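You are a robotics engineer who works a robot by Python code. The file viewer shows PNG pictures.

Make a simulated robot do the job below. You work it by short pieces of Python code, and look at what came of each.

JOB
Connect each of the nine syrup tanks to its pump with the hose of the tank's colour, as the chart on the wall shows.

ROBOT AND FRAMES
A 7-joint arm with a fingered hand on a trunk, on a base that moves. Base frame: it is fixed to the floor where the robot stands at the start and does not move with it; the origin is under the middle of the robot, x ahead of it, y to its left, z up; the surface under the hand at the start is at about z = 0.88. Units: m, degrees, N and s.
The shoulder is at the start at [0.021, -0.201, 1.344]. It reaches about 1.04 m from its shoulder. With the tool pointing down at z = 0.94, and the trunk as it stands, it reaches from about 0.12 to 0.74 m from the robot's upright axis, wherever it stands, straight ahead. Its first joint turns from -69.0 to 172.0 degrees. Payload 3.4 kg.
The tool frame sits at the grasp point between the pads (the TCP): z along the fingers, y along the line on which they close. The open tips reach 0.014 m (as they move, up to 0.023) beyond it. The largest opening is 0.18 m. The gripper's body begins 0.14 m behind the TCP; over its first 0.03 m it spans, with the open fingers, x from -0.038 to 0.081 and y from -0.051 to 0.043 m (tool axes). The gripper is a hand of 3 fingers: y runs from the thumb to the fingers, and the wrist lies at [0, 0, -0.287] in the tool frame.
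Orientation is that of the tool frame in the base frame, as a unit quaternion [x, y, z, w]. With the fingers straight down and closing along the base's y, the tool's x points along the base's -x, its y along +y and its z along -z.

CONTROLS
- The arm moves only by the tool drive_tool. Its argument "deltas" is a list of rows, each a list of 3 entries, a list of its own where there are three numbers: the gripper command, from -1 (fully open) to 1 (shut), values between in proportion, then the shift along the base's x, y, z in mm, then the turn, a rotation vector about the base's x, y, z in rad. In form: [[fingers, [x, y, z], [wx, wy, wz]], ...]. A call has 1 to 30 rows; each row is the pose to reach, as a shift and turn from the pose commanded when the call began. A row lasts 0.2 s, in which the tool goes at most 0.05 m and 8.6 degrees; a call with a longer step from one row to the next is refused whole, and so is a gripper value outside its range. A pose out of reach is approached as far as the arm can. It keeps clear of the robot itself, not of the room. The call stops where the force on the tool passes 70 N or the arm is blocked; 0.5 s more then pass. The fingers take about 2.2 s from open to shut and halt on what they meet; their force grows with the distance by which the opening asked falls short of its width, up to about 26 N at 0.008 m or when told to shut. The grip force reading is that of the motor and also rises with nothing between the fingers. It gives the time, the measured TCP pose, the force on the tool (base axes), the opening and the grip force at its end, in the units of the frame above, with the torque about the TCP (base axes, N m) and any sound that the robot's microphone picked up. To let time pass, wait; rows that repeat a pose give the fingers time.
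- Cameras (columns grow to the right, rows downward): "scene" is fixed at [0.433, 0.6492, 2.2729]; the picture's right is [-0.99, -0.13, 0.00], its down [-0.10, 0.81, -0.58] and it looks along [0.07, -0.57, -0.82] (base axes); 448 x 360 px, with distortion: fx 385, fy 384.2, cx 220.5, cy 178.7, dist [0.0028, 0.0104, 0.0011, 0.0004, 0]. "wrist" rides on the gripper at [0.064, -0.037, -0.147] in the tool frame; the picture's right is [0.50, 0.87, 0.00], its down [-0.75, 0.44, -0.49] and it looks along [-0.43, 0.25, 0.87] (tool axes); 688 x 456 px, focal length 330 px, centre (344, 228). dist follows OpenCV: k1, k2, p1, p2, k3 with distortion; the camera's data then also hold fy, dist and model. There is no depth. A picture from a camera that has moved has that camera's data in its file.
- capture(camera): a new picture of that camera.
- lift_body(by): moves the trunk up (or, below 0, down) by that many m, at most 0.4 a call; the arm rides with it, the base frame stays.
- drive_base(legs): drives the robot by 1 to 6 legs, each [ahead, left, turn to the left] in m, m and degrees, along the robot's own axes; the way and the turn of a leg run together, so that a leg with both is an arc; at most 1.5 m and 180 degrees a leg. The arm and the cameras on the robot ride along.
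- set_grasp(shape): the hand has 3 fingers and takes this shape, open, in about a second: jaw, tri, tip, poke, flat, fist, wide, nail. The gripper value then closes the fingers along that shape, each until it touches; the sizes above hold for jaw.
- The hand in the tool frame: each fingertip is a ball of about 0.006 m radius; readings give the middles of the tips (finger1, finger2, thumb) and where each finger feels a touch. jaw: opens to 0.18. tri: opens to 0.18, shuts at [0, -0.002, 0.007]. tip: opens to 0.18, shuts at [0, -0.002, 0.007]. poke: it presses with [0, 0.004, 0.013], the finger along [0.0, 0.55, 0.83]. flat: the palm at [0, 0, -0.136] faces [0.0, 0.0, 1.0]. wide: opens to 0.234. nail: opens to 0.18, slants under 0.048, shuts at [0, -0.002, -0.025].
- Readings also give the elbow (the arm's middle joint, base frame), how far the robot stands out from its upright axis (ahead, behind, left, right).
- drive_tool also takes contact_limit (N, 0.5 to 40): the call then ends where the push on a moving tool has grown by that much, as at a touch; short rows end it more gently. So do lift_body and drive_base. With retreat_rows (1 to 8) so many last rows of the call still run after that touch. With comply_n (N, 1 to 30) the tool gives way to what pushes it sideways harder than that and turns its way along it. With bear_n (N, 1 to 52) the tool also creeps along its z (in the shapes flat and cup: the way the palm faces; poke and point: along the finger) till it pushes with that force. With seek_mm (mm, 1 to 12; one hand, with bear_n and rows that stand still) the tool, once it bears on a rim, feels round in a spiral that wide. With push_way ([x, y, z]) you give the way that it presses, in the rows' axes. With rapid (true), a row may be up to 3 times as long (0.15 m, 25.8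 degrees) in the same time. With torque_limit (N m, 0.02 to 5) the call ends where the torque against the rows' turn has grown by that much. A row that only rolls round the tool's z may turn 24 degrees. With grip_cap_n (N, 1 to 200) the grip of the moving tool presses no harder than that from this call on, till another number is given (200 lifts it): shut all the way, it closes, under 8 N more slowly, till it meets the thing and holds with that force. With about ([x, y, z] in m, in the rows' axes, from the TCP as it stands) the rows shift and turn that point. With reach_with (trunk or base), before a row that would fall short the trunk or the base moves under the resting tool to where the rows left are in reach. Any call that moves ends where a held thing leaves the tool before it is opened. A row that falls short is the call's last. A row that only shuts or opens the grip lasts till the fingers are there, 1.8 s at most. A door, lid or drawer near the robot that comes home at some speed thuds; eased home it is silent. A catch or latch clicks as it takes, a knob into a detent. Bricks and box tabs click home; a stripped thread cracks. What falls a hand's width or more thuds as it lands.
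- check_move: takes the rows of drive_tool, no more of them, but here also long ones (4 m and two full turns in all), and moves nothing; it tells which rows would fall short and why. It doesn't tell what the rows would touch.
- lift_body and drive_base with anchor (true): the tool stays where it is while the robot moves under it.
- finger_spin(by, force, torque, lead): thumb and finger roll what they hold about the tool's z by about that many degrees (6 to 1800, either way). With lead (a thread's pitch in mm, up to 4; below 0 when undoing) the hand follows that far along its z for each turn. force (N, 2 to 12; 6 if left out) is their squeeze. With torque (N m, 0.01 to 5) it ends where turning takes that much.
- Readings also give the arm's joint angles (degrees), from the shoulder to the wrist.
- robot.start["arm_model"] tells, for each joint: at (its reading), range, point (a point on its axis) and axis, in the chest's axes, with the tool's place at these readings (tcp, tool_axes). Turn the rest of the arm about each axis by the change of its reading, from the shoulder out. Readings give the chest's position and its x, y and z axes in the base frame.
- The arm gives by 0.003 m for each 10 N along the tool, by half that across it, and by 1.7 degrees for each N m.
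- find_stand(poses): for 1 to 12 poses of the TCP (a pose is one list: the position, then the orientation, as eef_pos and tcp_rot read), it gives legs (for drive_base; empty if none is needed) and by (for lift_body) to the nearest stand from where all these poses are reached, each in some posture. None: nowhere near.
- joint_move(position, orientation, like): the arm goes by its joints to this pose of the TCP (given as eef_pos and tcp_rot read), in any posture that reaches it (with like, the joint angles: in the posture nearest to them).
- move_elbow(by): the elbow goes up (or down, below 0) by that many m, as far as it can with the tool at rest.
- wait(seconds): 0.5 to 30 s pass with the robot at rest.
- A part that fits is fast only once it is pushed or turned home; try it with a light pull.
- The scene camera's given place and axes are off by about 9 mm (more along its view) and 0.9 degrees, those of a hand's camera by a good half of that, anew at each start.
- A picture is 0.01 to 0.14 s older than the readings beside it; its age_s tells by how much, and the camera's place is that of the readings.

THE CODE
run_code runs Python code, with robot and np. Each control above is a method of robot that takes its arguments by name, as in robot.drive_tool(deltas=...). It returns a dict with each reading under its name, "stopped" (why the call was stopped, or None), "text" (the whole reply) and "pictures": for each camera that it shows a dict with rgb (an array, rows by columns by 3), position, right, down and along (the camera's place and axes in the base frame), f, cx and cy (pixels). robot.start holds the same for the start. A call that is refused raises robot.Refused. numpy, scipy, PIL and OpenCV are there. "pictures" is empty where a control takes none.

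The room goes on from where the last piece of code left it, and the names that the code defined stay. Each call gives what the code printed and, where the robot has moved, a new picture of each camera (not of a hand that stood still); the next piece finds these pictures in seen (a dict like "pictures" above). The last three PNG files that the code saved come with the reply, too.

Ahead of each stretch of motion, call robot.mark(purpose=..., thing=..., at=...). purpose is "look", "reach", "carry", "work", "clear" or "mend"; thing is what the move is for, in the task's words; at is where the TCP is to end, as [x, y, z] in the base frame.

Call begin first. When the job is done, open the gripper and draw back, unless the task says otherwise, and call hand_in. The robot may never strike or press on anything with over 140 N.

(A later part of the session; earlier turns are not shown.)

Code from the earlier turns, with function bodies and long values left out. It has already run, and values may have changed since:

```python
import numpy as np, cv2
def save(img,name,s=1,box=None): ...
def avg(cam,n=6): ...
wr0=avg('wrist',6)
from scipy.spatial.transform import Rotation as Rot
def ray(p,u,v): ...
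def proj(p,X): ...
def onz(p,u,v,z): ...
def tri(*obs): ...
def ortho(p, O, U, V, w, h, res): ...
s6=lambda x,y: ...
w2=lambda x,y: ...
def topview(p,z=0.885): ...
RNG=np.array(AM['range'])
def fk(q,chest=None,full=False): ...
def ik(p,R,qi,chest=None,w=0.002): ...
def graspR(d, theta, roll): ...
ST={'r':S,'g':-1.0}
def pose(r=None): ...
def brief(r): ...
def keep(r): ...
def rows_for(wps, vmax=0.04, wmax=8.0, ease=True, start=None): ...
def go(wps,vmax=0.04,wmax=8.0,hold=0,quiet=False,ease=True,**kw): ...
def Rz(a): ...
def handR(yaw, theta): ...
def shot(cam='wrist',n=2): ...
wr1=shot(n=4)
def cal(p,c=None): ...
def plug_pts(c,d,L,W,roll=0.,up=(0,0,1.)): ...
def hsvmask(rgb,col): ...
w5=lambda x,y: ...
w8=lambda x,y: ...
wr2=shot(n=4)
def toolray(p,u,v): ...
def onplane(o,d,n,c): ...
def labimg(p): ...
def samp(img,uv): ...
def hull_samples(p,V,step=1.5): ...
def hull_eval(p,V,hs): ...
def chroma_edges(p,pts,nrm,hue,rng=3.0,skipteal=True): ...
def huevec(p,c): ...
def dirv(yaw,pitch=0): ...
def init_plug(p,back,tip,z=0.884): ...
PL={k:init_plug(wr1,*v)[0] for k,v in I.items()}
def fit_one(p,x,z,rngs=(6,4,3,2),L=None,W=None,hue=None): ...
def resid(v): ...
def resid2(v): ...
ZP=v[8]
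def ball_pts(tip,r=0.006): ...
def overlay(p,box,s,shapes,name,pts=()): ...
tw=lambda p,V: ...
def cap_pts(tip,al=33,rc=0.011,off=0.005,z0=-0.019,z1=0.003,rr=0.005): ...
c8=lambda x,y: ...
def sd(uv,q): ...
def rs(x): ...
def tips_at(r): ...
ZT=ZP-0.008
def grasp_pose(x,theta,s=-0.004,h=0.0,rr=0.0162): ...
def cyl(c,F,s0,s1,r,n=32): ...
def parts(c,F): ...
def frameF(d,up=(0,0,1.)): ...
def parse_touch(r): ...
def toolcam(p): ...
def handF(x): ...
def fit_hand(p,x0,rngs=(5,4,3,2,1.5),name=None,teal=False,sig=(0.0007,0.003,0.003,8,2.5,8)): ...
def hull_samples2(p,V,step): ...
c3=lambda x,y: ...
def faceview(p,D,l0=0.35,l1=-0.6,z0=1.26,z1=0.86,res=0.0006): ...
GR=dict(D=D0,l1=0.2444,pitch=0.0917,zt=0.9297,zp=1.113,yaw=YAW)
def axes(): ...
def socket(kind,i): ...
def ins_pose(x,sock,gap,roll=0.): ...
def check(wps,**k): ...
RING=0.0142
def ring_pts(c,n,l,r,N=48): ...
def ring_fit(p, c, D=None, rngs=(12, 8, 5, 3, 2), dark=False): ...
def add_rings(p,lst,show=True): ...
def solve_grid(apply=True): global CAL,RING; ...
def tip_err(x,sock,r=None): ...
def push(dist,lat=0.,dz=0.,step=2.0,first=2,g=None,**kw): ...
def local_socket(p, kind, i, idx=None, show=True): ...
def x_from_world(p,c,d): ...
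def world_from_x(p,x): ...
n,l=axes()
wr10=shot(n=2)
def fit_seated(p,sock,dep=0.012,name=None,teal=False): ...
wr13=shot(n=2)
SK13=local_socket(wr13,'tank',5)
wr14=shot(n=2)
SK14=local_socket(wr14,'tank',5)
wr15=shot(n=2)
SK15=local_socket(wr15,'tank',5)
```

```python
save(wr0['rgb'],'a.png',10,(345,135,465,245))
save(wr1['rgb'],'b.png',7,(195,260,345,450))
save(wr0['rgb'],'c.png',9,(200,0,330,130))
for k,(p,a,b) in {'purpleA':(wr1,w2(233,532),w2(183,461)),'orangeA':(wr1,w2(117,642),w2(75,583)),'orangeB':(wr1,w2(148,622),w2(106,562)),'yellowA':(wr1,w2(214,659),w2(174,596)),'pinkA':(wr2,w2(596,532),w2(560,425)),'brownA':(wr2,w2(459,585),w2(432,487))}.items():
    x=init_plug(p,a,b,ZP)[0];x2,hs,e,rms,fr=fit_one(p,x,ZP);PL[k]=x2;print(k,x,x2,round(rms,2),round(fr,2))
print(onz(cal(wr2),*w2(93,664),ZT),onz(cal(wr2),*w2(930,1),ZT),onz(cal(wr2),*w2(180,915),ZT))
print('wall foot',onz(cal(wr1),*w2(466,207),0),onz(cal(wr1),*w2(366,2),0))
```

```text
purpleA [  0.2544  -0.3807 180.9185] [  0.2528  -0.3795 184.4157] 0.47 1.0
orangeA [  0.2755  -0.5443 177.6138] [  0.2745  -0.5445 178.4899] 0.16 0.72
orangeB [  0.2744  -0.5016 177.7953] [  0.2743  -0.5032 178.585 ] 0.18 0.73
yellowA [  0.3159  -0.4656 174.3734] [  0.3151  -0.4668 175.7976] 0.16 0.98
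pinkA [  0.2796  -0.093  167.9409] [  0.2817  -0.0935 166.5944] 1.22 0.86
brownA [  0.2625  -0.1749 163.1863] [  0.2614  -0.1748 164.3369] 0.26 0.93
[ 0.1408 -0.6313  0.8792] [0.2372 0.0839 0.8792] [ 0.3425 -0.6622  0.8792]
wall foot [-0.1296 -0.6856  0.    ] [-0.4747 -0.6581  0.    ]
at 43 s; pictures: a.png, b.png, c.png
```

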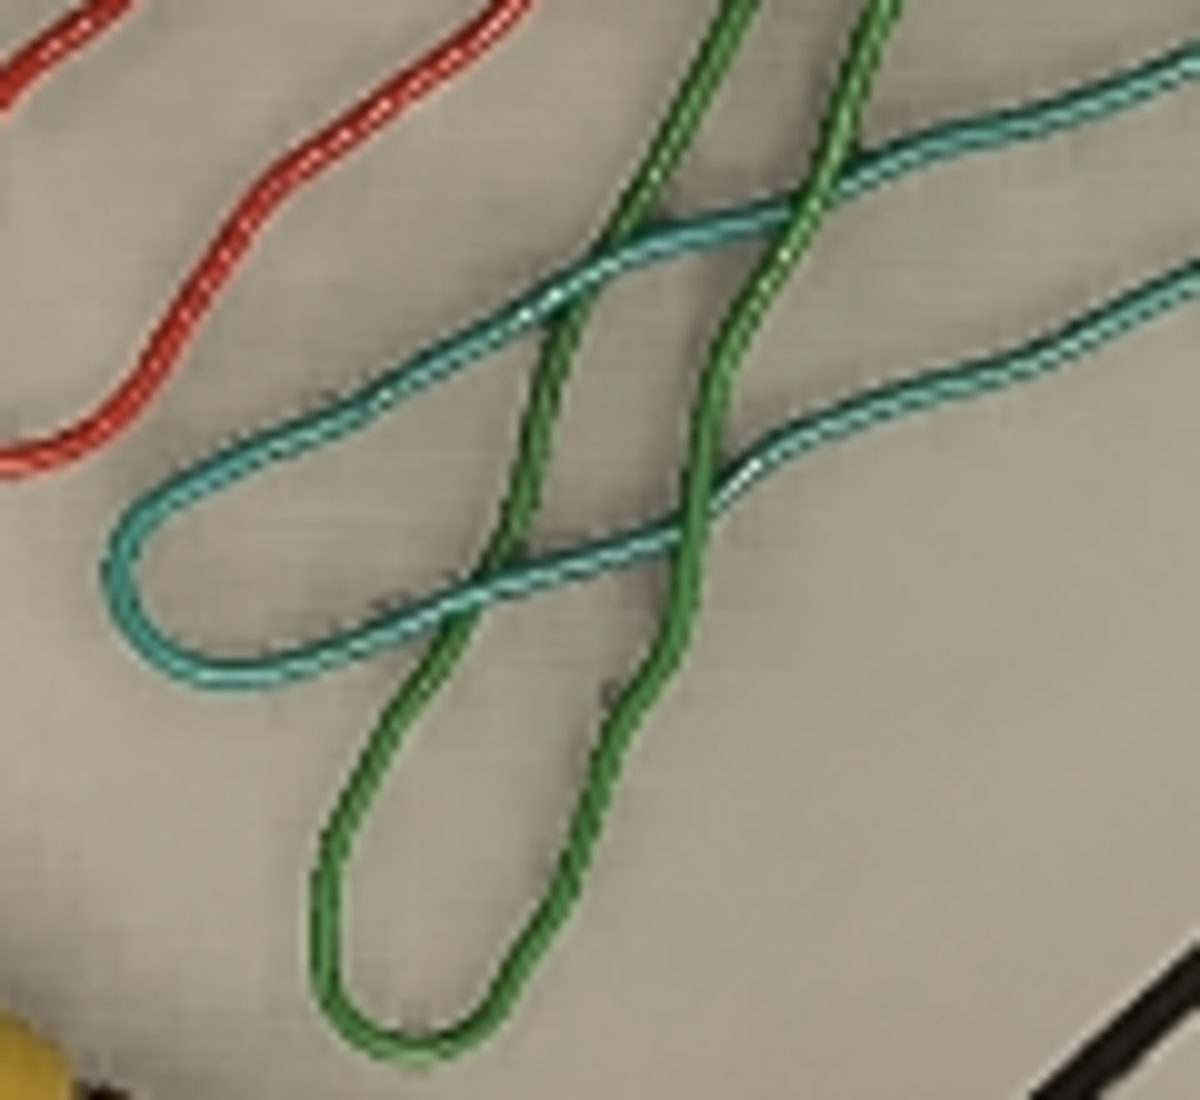

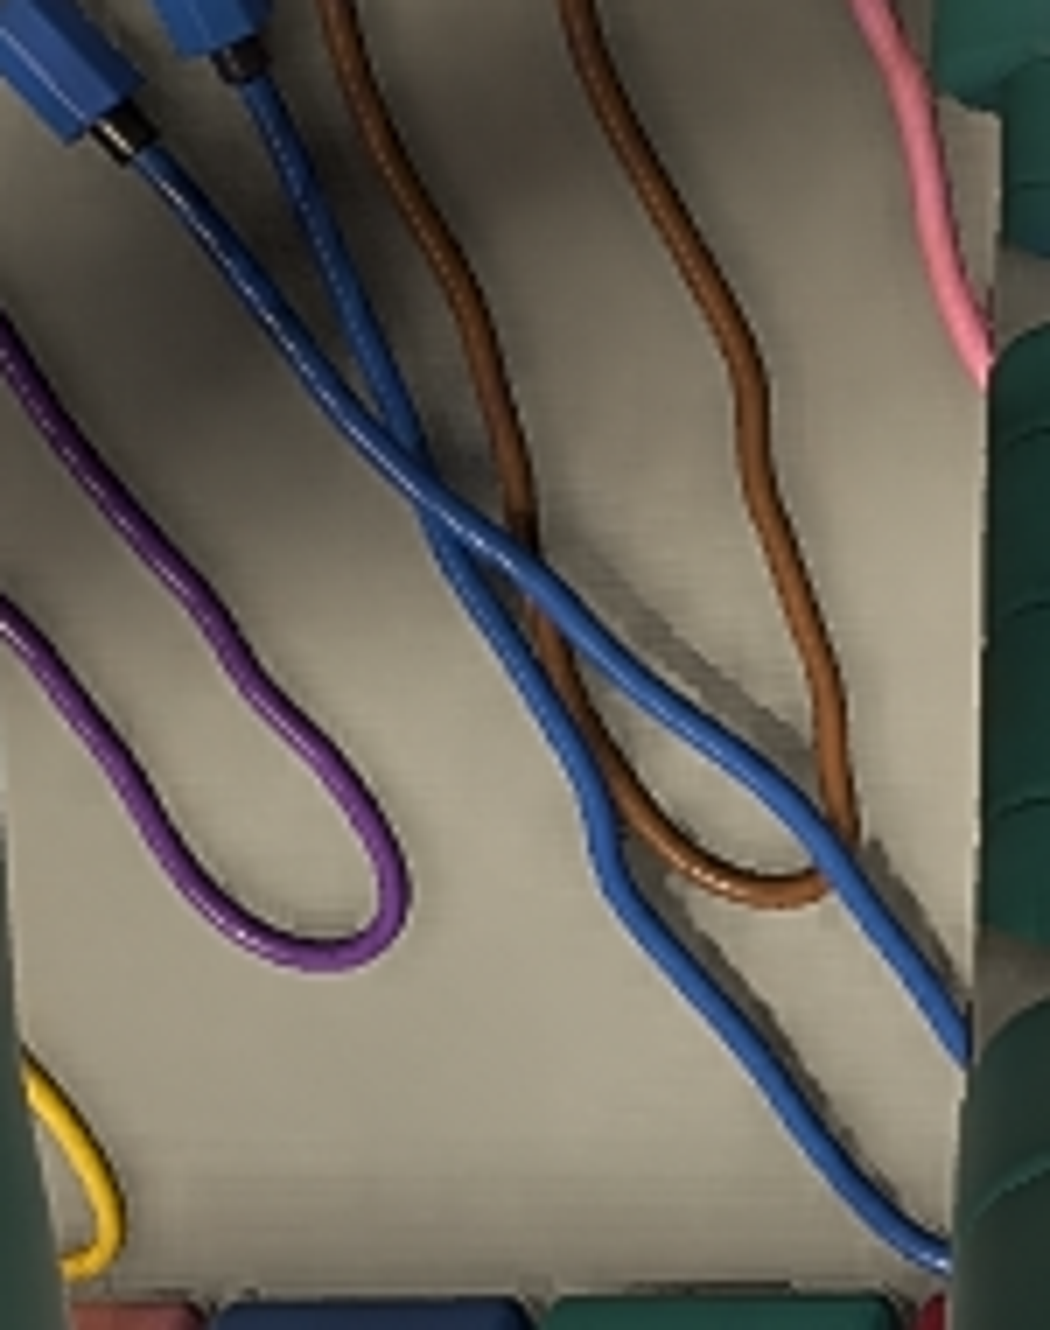

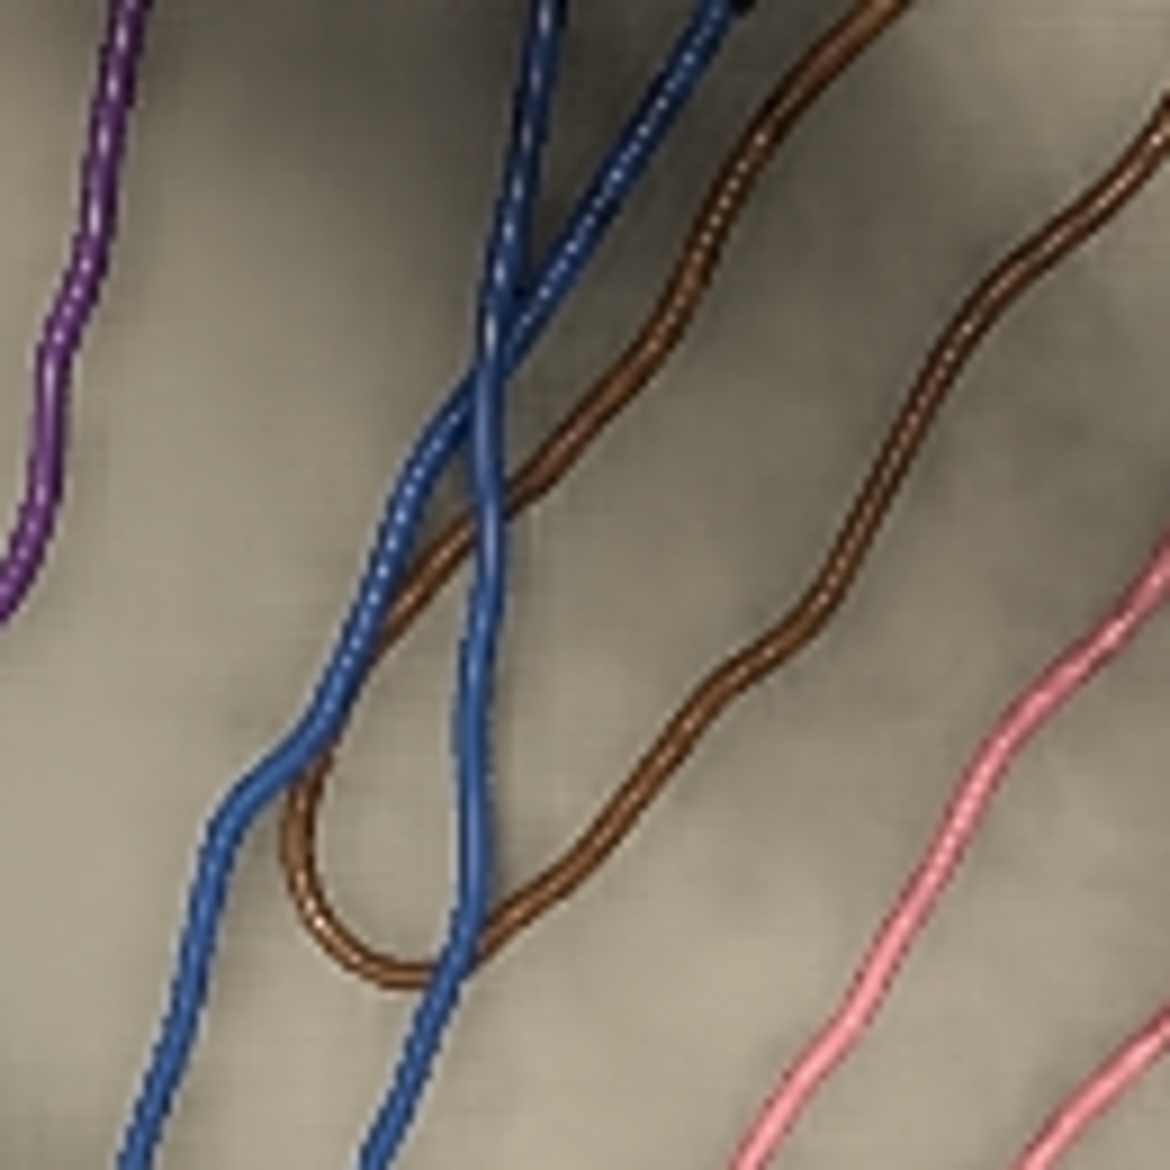

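```python
ZP=0.8868;ZT=ZP-0.008
def chest(): r=ST['r'];return np.array(r['chest position']),np.array(r['chest axes']).T
def sim(wps,q=None,start=None,step=3):
    p0,R0_=start or pose();rows=rows_for(wps,start=start);q=np.array(ST['r']['joint angles'] if q is None else q,float);n,l=axes();out=[]
    for i in list(range(step-1,len(rows)-1,step))+[len(rows)-1]:
        p=p0+np.array(rows[i][1])/1000;R=Rot.from_rotvec(rows[i][2]).as_matrix()@R0_
        q,e=ik(p,R,q,chest());_,_,pts,axs=fk(q,chest(),True);el,wr=pts[3],pts[5]
        out.append((e,GR['D']-wr@n,wr[2],el@l+0.696,wr@l+0.696,GR['D']-el@n,np.min(np.minimum(q-RNG[:,0],RNG[:,1]-q))))
    o=np.array(out);print(len(rows),'rows; ik err %.3f; wrist-rack %.3f; elbow-wall %.3f; wrist-wall %.3f; elbow-rack %.3f; joint margin %.0f'%(o[:,0].max(),o[:,1].min(),o[:,3].min(),o[:,4].min(),o[:,5].min(),o[:,6].min()),'end q',q.round(0))
    return q
VIEW=np.array([-0.36,0.22,0.91])
def hover_pose(x,theta):
    P,R=grasp_pose(x,theta,s=-0.005);return P-R@VIEW*0.045+[0,0,0.004],R
def arc(p0,yaw0,th0,p1,yaw1,th1,zmid,g,thm=62,N=3,bow=np.zeros(3)):
    out=[]
    for t in np.arange(1,N+1)/(N+1):
        s=np.sin(np.pi*t);p=(1-t)*np.array(p0)+t*np.array(p1)+bow*s;zb=p[2];p[2]=zb+(max(zmid,zb)-zb)*s**0.7
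        th=(1-t)*th0+t*th1;out.append((p,handR((1-t)*yaw0+t*yaw1,th+(max(thm,th)-th)*s),g))
    return out
def yaw_theta(R):
    z=R[:,2];return np.degrees(np.arctan2(z[1],z[0]))%360,np.degrees(np.arcsin(-z[2]))
def leave_wps():
    p,R=pose();n,l=axes()
    return [(p-n*0.001,R,0.74),(p-n*0.012+[0,0,0.006],R,0.68),(p-n*0.05+[0,0,0.035],R,0.68)]
def next_wps(x,theta,zmid=1.04,bow=np.zeros(3)):
    w=leave_wps();H,R=hover_pose(x,theta);y0,t0=yaw_theta(w[-1][1]);y0=y0+360 if y0<90 else y0
    return w+arc(w[-1][0],y0,t0,H,x[2],theta,max(zmid,w[-1][0][2]-0.03),0.68,bow=bow)+[(H,R,0.68)]
wps=next_wps(PL['purpleA'],45);q=sim(wps);check(wps)
H,R=hover_pose(PL['purpleA'],45);P9,R9=ins_pose([0,0.003,0.011,35,0,0],socket('tank',9),0.03)
w2_=arc(H,184,45,P9,352.4,35,1.02,1)+[(P9,R9,1)];sim(w2_,q,(H,R));
```

```text
25 rows; ik err 0.000; wrist-rack 0.161; elbow-wall 0.190; wrist-wall 0.417; elbow-rack 0.322; joint margin 0 end q [  76.   65.  -99.  112.  107. -105.   45.]
25 every row is in reach
fingertips at the last pose, as now bent (base frame): [[0.272, -0.351, 0.925], [0.276, -0.373, 0.924], [0.262, -0.361, 0.938]]
23 rows; ik err 0.000; wrist-rack 0.166; elbow-wall 0.116; wrist-wall 0.215; elbow-rack 0.405; joint margin 2 end q [  76.   92. -121.  100.  -36.  -18.  -51.]
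at 43 s; pictures: scene, wrist
```

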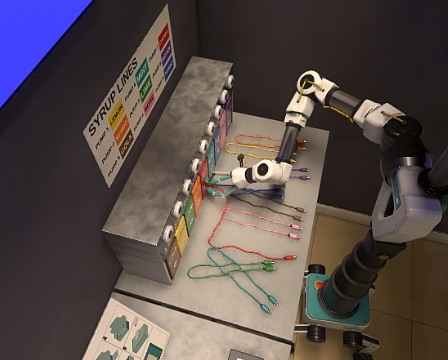

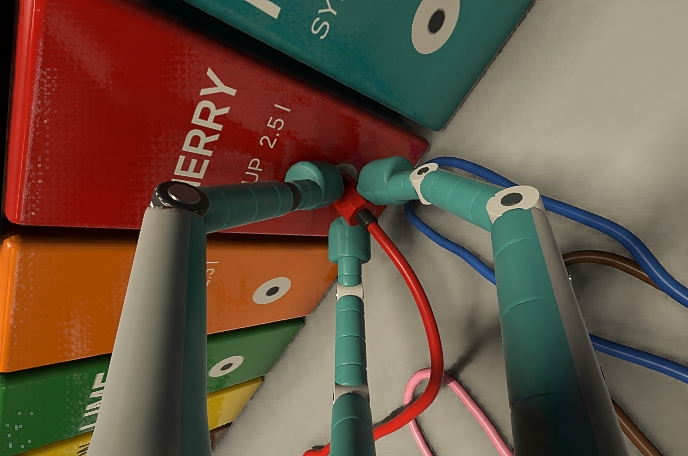

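```python
def leave(thing):
    w=leave_wps();robot.mark(purpose='clear',thing=thing,at=w[-1][0].tolist())
    p0,R=pose();rows=[[g,((a-p0)*1000).tolist(),[0,0,0]] for a,_,g in w]
    rows=[rows[0],[0.70,(np.array(rows[1][1])*0.4).tolist(),[0,0,0]],rows[1],[0.68,(np.array(rows[2][1])*0.55).tolist(),[0,0,0]],rows[2]]
    r=keep(robot.drive_tool(deltas=rows));ST['g']=0.68;print('left',r['stopped'],r['ft_force'],[l for l in r['text'].split('\n') if l.startswith(('touch','heard'))])
    return shot(n=2)
def to_hover(x,theta,thing,zmid=1.04,bow=np.zeros(3),run=True):
    p,R0_=pose();H,R=hover_pose(x,theta);y0,t0=yaw_theta(R0_);y0=y0+360 if y0<90 else y0
    w=arc(p,y0,t0,H,x[2],theta,max(zmid,p[2]-0.05),0.68,bow=bow)+[(H,R,0.68)];sim(w)
    if not run: check(w);return
    robot.mark(purpose='reach',thing=thing,at=grasp_pose(x,theta)[0].tolist())
    r=go(w);return shot(n=2)
def locate(p,x,name='b.png'):
    x2,hs,e,rms,fr=fit_one(p,x,ZP,rngs=(8,6,4,3,2));print('plug',x2,'moved',((x2-x)*[1000,1000,1]).round(1),'rms %.2f frac %.2f'%(rms,fr))
    overlay(p,(250,100,470,300),5,list(parts(np.r_[x2[:2],ZP],frameF(dirv(x2[2]))).values()),name);return x2
pl=leave('cherry plug in the cherry tank');fit_seated(pl,local_socket(pl,'tank',5),0.014);save(pl['rgb'],'a.png',2)
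ph=to_hover(PL['purpleA'],45,'purple hose, first plug');X=locate(ph,PL['purpleA'])
```

```text
left None [0.3, 0.1, 0.1] []
rings [('tank', 3, 48), ('tank', 4, 48), ('tank', 5, 27), ('tank', 6, 32)] shift mm [-0.7 -0.8  0.8]
hand fit [-0.0004 -0.0074  0.0681 38.9781  0.2621  1.6628] sd [0.0004 0.0002 0.0014 0.5622 0.3281 2.5572] n [117, 33, 53, 19] rms 0.43 tip [-0.0005 -0.0244  0.0891]
pin depth 12.1 mm (14 = home), miss [0.  0.1 0. ]
23 rows; ik err 0.000; wrist-rack 0.161; elbow-wall 0.190; wrist-wall 0.417; elbow-rack 0.323; joint margin 0 end q [  76.   65. -100.  112.  107. -104.   45.]
{'time': 49.3, 'stopped': None, 'eef_pos': [0.2763, -0.3621, 0.9388], 'ft_force': [0.2, -0.5, -0.2], 'moment': [-0.01, -0.04, -0.01], 'gripper_width': 0.0285, 'grip_force': 0.1, 'fingertips': [[0.0171, 0.0097, 0.0079], [-0.0183, 0.0095, 0.0076], [-0.0003, -0.0209, 0.0066]], 'joint angles': [93.0, 62.0, -120.6, 112.9, 111.8, -96.3, 42.7], 'elbow': [0.2283, -0.5256, 1.3378]}
    ["joints allow a turn about the tool's z of: [130.0, -210.0]"]
plug [  0.2525  -0.3791 186.5213] moved [-0.3  0.5  2.1] rms 0.31 frac 0.88
at 49 s; pictures: scene, wrist, a.png, b.png
```

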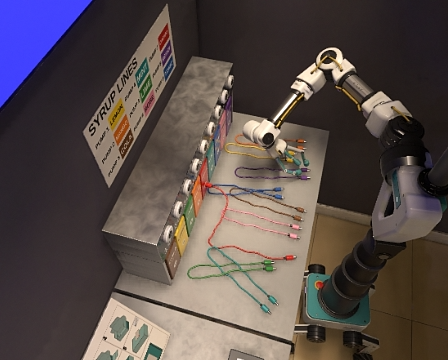

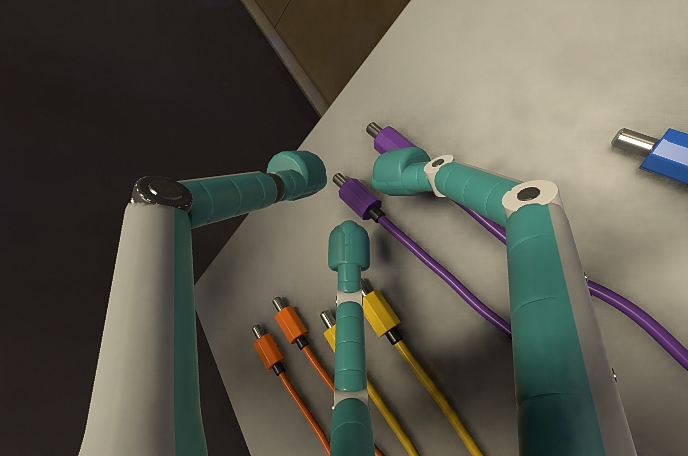

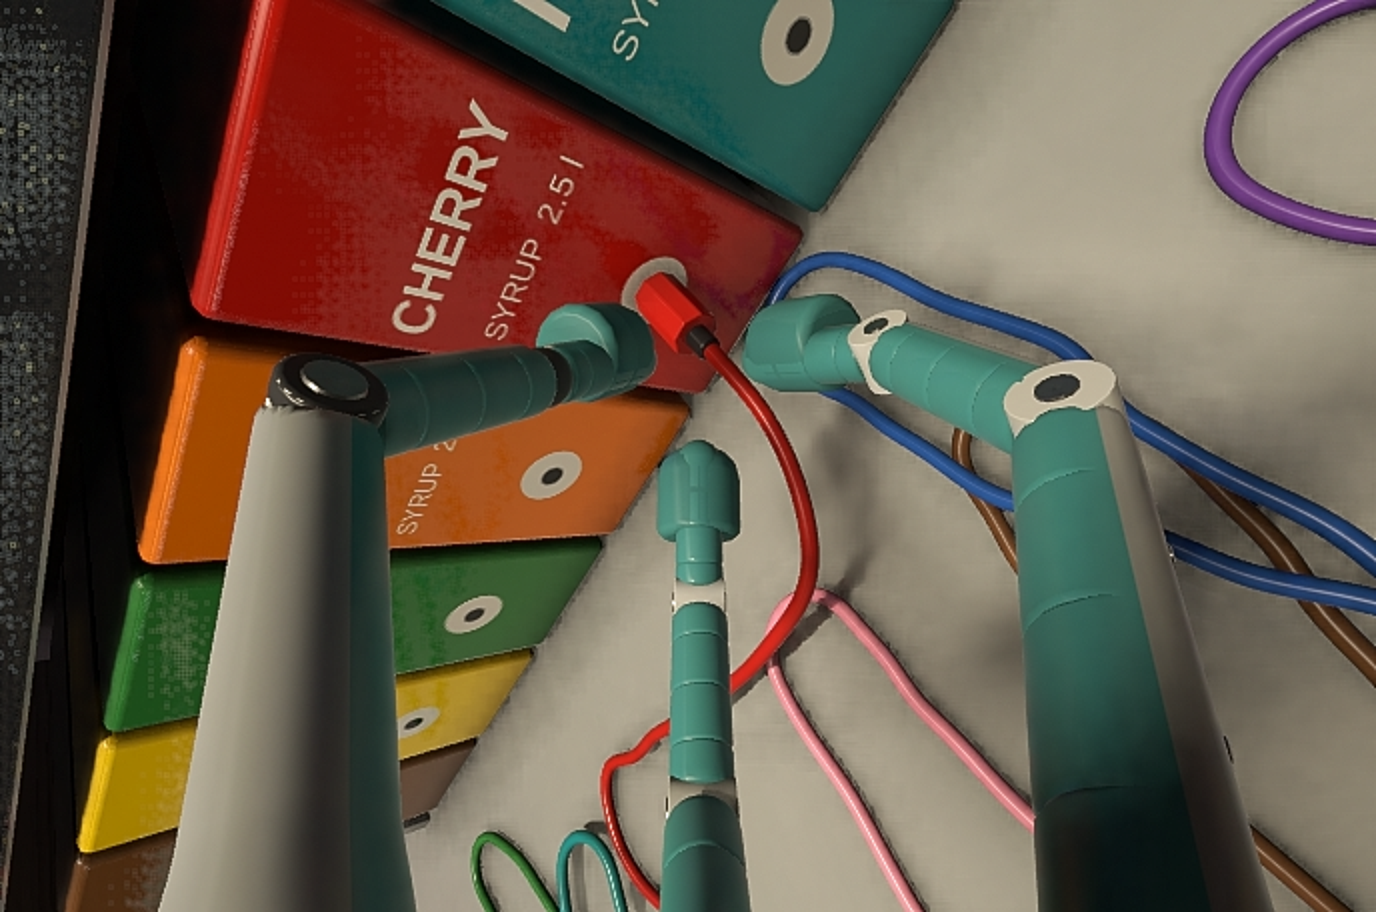

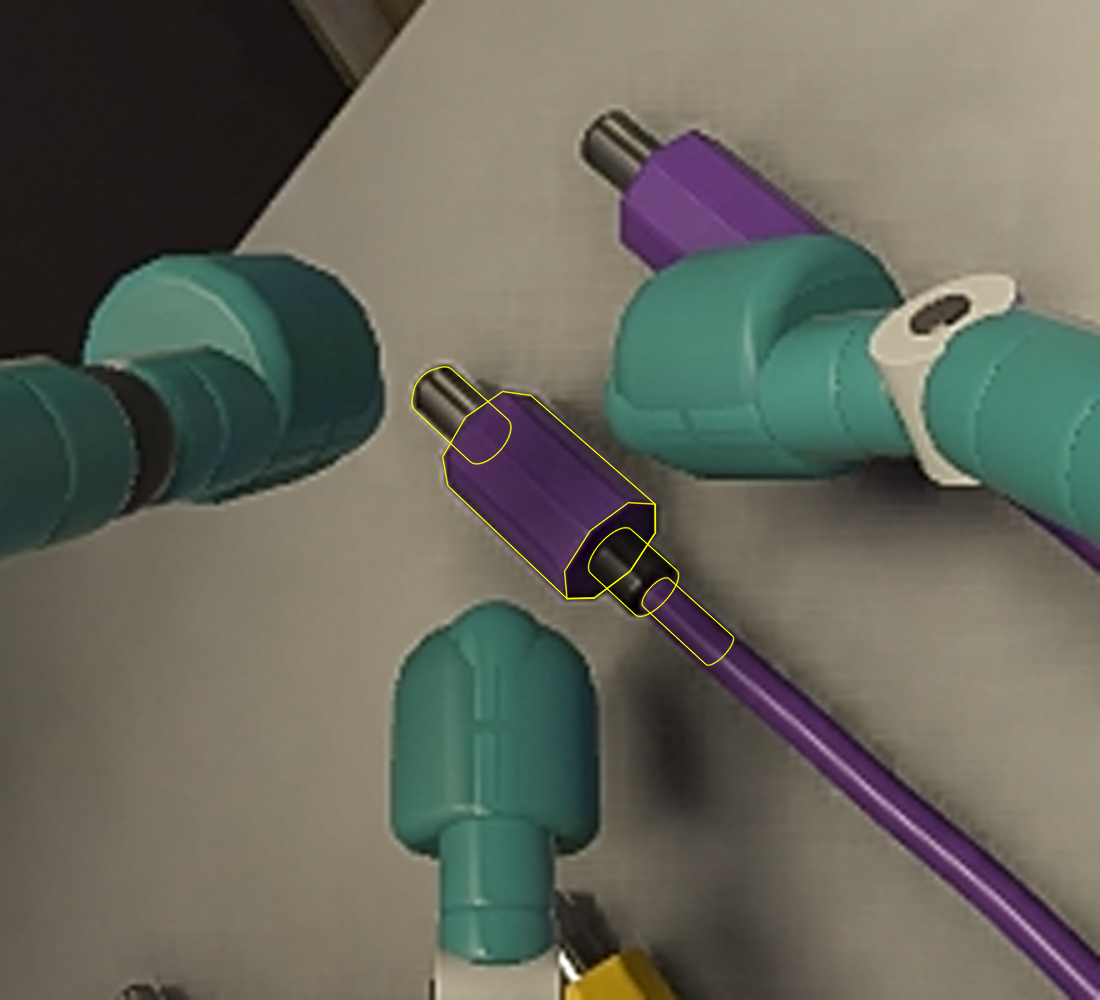

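```python
def seat_overlay(p,sock,name,dep=0.014,s=14):
    n,l=axes();c=sock+n*(dep-0.027);u=proj(cal(p),c+n*0.004)[0].round().astype(int);box=(max(u[0]-36,0),max(u[1]-32,0),u[0]+36,u[1]+32)
    q=dict(p);q['rgb']=(255*(p['rgb']/255.)**0.7).astype(np.uint8)
    overlay(q,box,s,list(parts(c,frameF(n)).values())+[ring_pts(sock,n,l,RING)],name)
sk=local_socket(pl,'tank',5);seat_overlay(pl,sk,'a.png')
sk2=local_socket(wr10,'tank',5);seat_overlay(wr10,sk2,'b.png',0.0081)
save((255*(pl['rgb']/255.)**0.7).astype(np.uint8),'c.png',16,(295,115,365,185))
```

```text
rings [('tank', 3, 48), ('tank', 4, 48), ('tank', 5, 27), ('tank', 6, 32)] shift mm [-0.7 -0.8  0.8]
rings [('tank', 3, 48), ('tank', 4, 48), ('tank', 5, 21), ('tank', 6, 30)] shift mm [ 0.  -1.4 -0. ]
at 49 s; pictures: a.png, b.png, c.png
```

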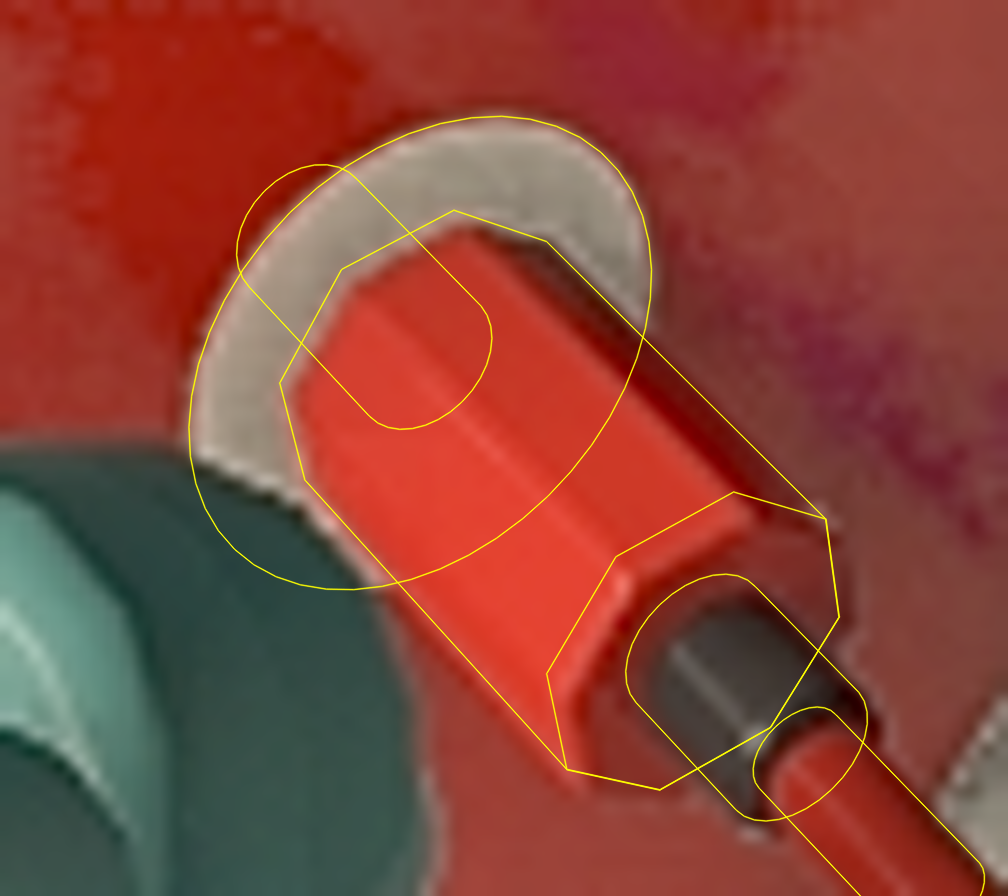

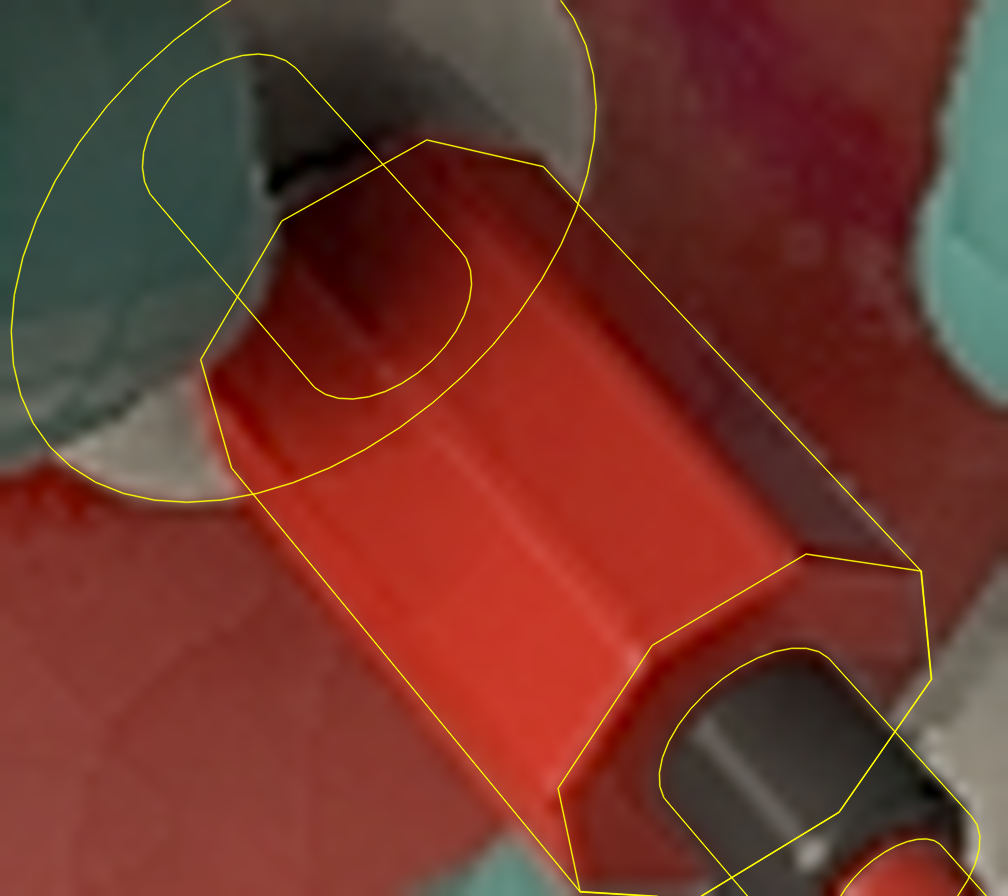

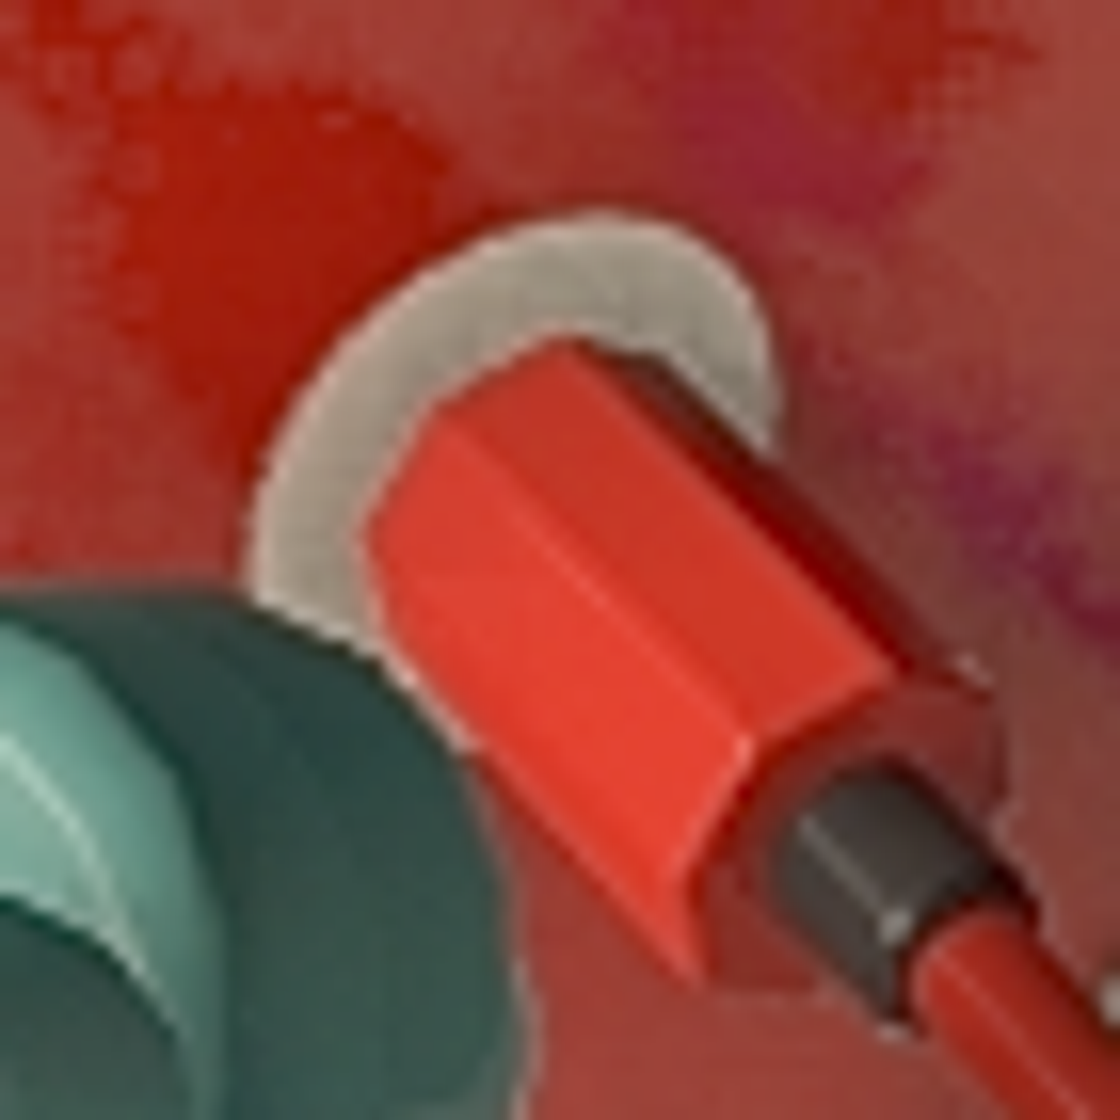

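```python
CMD={'p':None,'R':None}
def base(blend=0.3):
    p,R=pose()
    if CMD['p'] is None: return p,R
    dr=Rot.from_matrix(R@CMD['R'].T).as_rotvec()
    if np.linalg.norm(CMD['p']-p)>0.005 and blend>0 and np.linalg.norm(ST['r']['ft_force'])<2.5: return p,R
    return CMD['p']+blend*(p-CMD['p']),Rot.from_rotvec(blend*dr).as_matrix()@CMD['R']
def drive(rows,start=None,**kw):
    p0,R0_=start or base(0);r=keep(robot.drive_tool(deltas=rows,**kw));ST['g']=rows[-1][0]
    if r['stopped']: CMD['p']=None
    else: CMD['p']=p0+np.array(rows[-1][1])/1000;CMD['R']=Rot.from_rotvec(rows[-1][2]).as_matrix()@R0_
    return r
def short(r,tag=''):
    ex=[l for l in r['text'].split('\n') if l.startswith(('touch','heard','mean force'))]
    print(tag,'t',r['time'],'pos',r['eef_pos'],'F',r['ft_force'],'w',r['gripper_width'],'grip',r['grip_force'],ex,('STOP: '+r['stopped'][:110]) if r['stopped'] else '')
def go(wps,vmax=0.04,wmax=8.0,hold=0,ease=True,tag='go',**kw):
    st=base();rows=rows_for(wps,vmax,wmax,ease,start=st);rows+=[rows[-1]]*hold
    while rows:
        part,rows=rows[:30],rows[30:];r=drive(part,start=st,**kw)
        if r['stopped']: break
        st=(CMD['p'],CMD['R']);b=np.array(part[-1][1]);Rb=Rot.from_rotvec(part[-1][2])
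        rows=[[g,(np.array(d)-b).tolist(),(Rot.from_rotvec(w)*Rb.inv()).as_rotvec().tolist()] for g,d,w in rows]
    short(r,tag);return r
def descend(X,theta,g=0.70):
    P,R=grasp_pose(X,theta,s=-0.005)
    r=go([(P+[0,0,0.020],R,g),(P+[0,0,0.006],R,g)],vmax=0.015,tag='over')
    r=go([(P+[0,0,-0.004],R,g)],vmax=0.002,ease=False,contact_limit=2.5,tag='touch')
    p,Rm=pose();print('   off (mm, along/side/up)',((p-P)@frameF(dirv(X[2]))*1000).round(1),'tip heights',[round((p+Rm@np.array(t))[2]-ZT,4) for t in r['fingertips']])
    return P,R
def close(P,sink=3.0):
    p,_=pose();e=np.r_[np.clip((P-p)[:2]*1000*0.5,-1.5,1.5),0]
    rows=[[0.76,(e+[0,0,-sink*0.5]).tolist(),[0,0,0]],[0.83,(e+[0,0,-sink]).tolist(),[0,0,0]],[1,(e+[0,0,-sink]).tolist(),[0,0,0]],[1,(e+[0,0,-sink]).tolist(),[0,0,0]]]
    r=drive(rows);short(r,'close');print('   tips',r['fingertips']);return r
CMD['p'],CMD['R']=hover_pose(PL['purpleA'],45)
P,R=descend(X,45)
r=close(P)
pc_=shot();xc=fit_hand(pc_,[0,0.002,0.011,42,0,0],name='b.png',sig=(0.001,0.003,0.003,8,3,8));print(((np.array(parse_touch(r),float)-xc[:3])@handF(xc)*1000).round(1))
```

```text
over t 50.7 pos [0.257, -0.3786, 0.9027] F [0.5, 0.0, 0.2] w 0.028 grip 0.0 [] 
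touch t 52.1 pos [0.257, -0.3779, 0.8988] F [0.2, -0.5, 2.2] w 0.0265 grip 0.1 ['touch: [[0.0147, 0.0118, 0.0147], [-0.0153, 0.0118, 0.0154], -]'] STOP: stopped in row 5: the force on the tool changed by as much as was asked; the commanded pose now lies on the ro
   off (mm, along/side/up) [-0.4 -0.7  1.3] tip heights [np.float64(0.0086), np.float64(0.0084), np.float64(0.0291)]
close t 53.1 pos [0.2569, -0.3787, 0.898] F [-1.2, -0.3, 5.7] w 0.0217 grip 26.2 ['mean force: [-0.17, -0.11, 4.92]', 'touch: [[0.0084, 0.0026, 0.0047], [-0.008, 0.0028, 0.0054], [-0.0003, -0.0082, 0.0072]]'] 
   tips [[0.0118, 0.0027, 0.0057], [-0.0115, 0.0031, 0.0051], [0.0001, -0.0081, 0.0022]]
hand fit [ 0.0006  0.0025  0.0125 39.683  -0.0984 -2.4497] sd [0.0003 0.0003 0.0008 0.6018 0.3205 2.1512] n [63, 34, 59, 5] rms 0.40 tip [ 0.0007 -0.0148  0.0333]
[[-6.1 -8.   4.6]
 [-5.7  8.4  4.7]
 [ 2.7  0.4 11.6]]
at 53 s; pictures: scene, wrist, b.png
```

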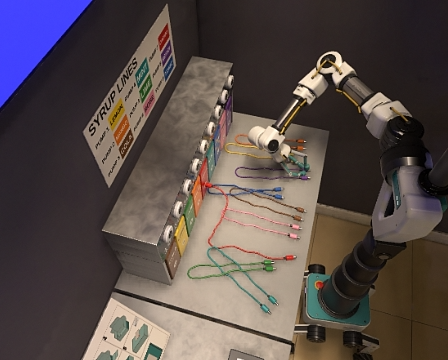

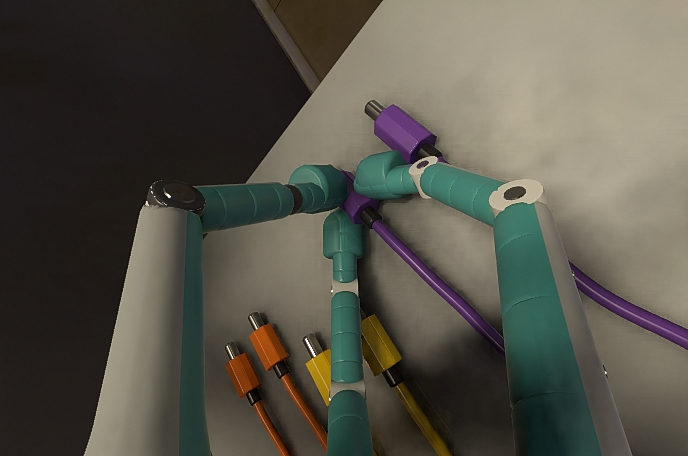

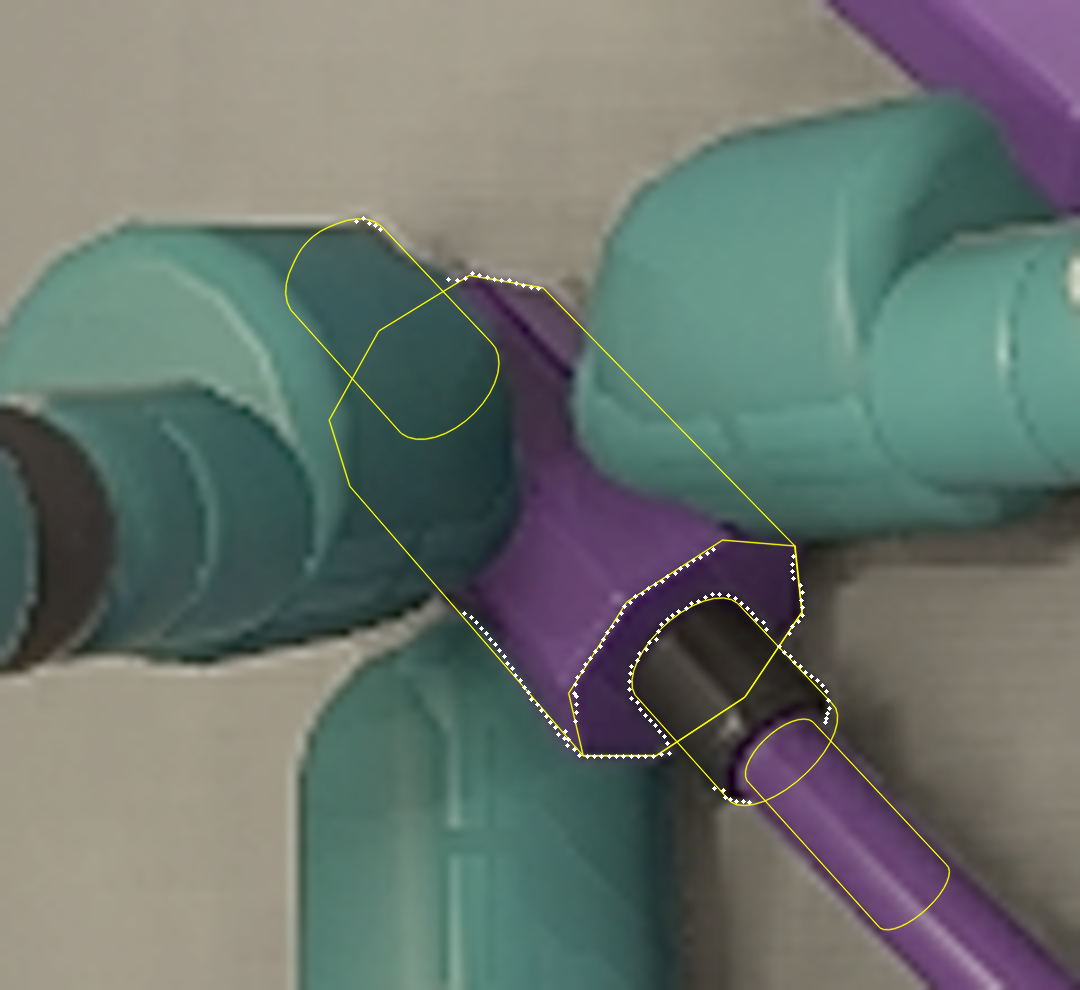

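```python
d=dirv(X[2]);up=np.array([0,0,1.])
robot.mark(purpose='mend',thing='grip the purple plug lower',at=(pose()[0]-[0,0,0.003]).tolist())
Z=[0,0,0]
r=drive([[0.76,(d*3+up*1).tolist(),Z],[0.76,(d*3+up*1).tolist(),Z],[0.76,(d*1-up*1.2).tolist(),Z],[0.76,(-d*1-up*2.8).tolist(),Z],[0.76,(-d*1-up*2.8).tolist(),Z]]);short(r,'settle');print(r['fingertips'])
r=drive([[0.85,Z,Z],[1,Z,Z],[1,Z,Z]]);short(r,'close');print(r['fingertips'])
pc_=shot();xc=fit_hand(pc_,[0,0.0,0.011,42,0,0],name='b.png',sig=(0.001,0.003,0.003,8,3,8));print(((np.array(parse_touch(r),float)-xc[:3])@handF(xc)*1000).round(1))
```

```text
settle t 54.7 pos [0.2558, -0.3785, 0.8949] F [-2.1, -0.1, 7.1] w 0.024 grip 3.9 ['touch: [[0.0085, 0.0033, 0.006], [-0.0076, 0.0028, 0.0047], [-0.0003, -0.0098, 0.008]]'] 
[[0.012, 0.003, 0.0051], [-0.0126, 0.0031, 0.005], [-0.0002, -0.0115, 0.0029]]
close t 55.9 pos [0.2577, -0.3792, 0.8937] F [-0.2, 0.3, 6.0] w 0.0214 grip 12.8 ['mean force: [0.17, -0.01, 6.01]', 'touch: [[0.0084, 0.0017, 0.006], [-0.0088, 0.0021, 0.0058], [-0.0009, -0.011, 0.0086]]'] 
[[0.0122, 0.0016, 0.0057], [-0.012, 0.0015, 0.0065], [0.0, -0.0119, 0.004]]
hand fit [ 0.0016 -0.0015  0.0114 45.1076  0.1763 -0.0442] sd [0.0003 0.0002 0.0008 0.5832 0.3157 2.4814] n [66, 32, 47, 5] rms 0.31 tip [ 0.0015 -0.0207  0.0305]
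[[-6.1 -6.8  1.5]
 [-6.5 10.4  1.4]
 [ 4.7  2.5  8.7]]
at 56 s; pictures: scene, wrist, b.png
```

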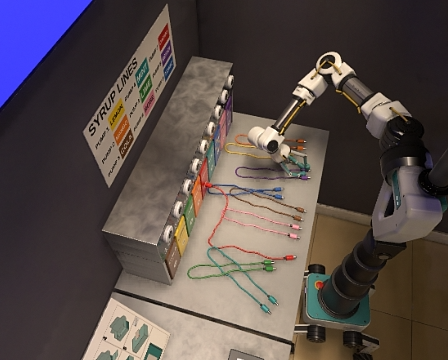

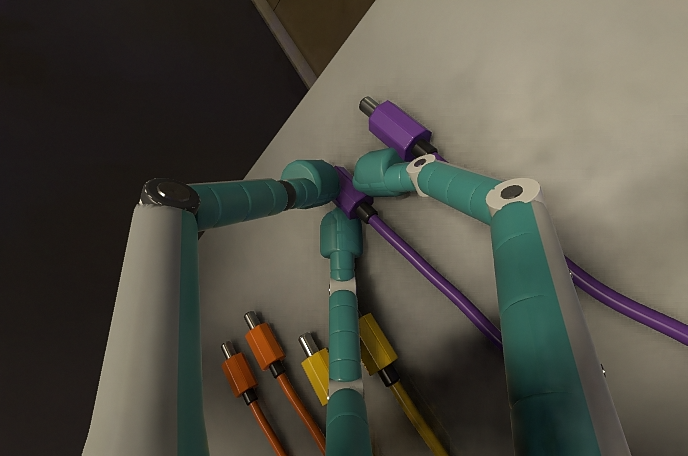

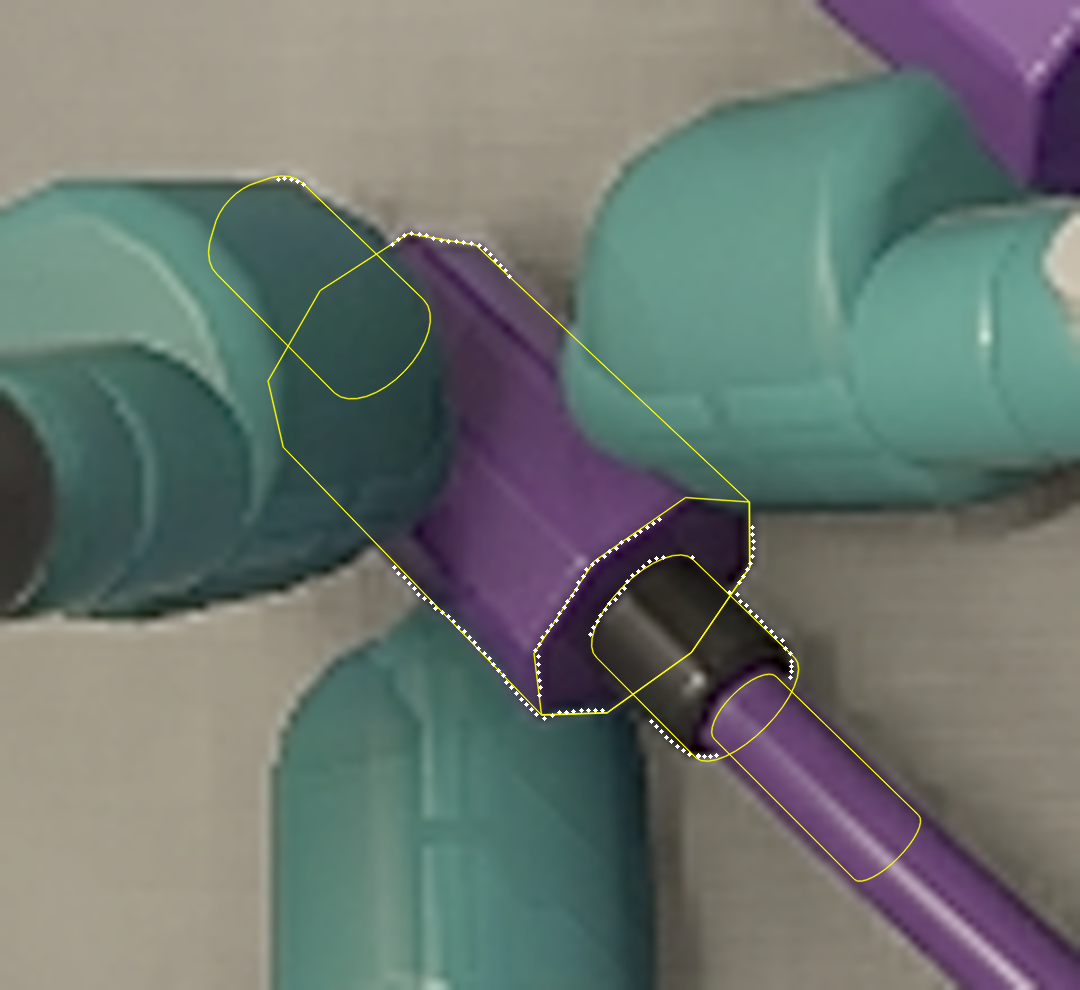

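```python
robot.mark(purpose='carry',thing='purple hose, first plug, to the purple tank',at=ins_pose(xc,socket('tank',9),-0.012)[0].tolist())
r=drive([[1,[0,0,z],Z] for z in (8,20,42,60)]);short(r,'lift');print(r['fingertips'])
pc_=shot();xc=fit_hand(pc_,[0,0.001,0.011,40,0,0],name='b.png',sig=(0.001,0.003,0.003,8,3,8));print(((np.array(parse_touch(r),float)-xc[:3])@handF(xc)*1000).round(1))
```

```text
lift t 57.3 pos [0.2576, -0.3798, 0.9522] F [0.4, -0.7, -0.4] w 0.0202 grip 23.3 ['touch: [[0.0082, 0.0005, 0.0062], [-0.0075, 0.0017, 0.0061], [-0.0003, -0.0059, 0.0055]]'] 
[[0.012, 0.0011, 0.0064], [-0.011, 0.0019, 0.0058], [0.0, -0.0078, 0.0024]]
hand fit [ 0.0001  0.0011  0.0134 37.8147  0.125  -1.9382] sd [0.0003 0.0002 0.0008 0.4117 0.2578 2.083 ] n [59, 39, 69, 19] rms 0.42 tip [ 0.     -0.0155  0.0347]
[[-5.4 -8.3  4.6]
 [-6.1  7.5  4.2]
 [-2.   0.  10.3]]
at 58 s; pictures: scene, wrist, b.png
```

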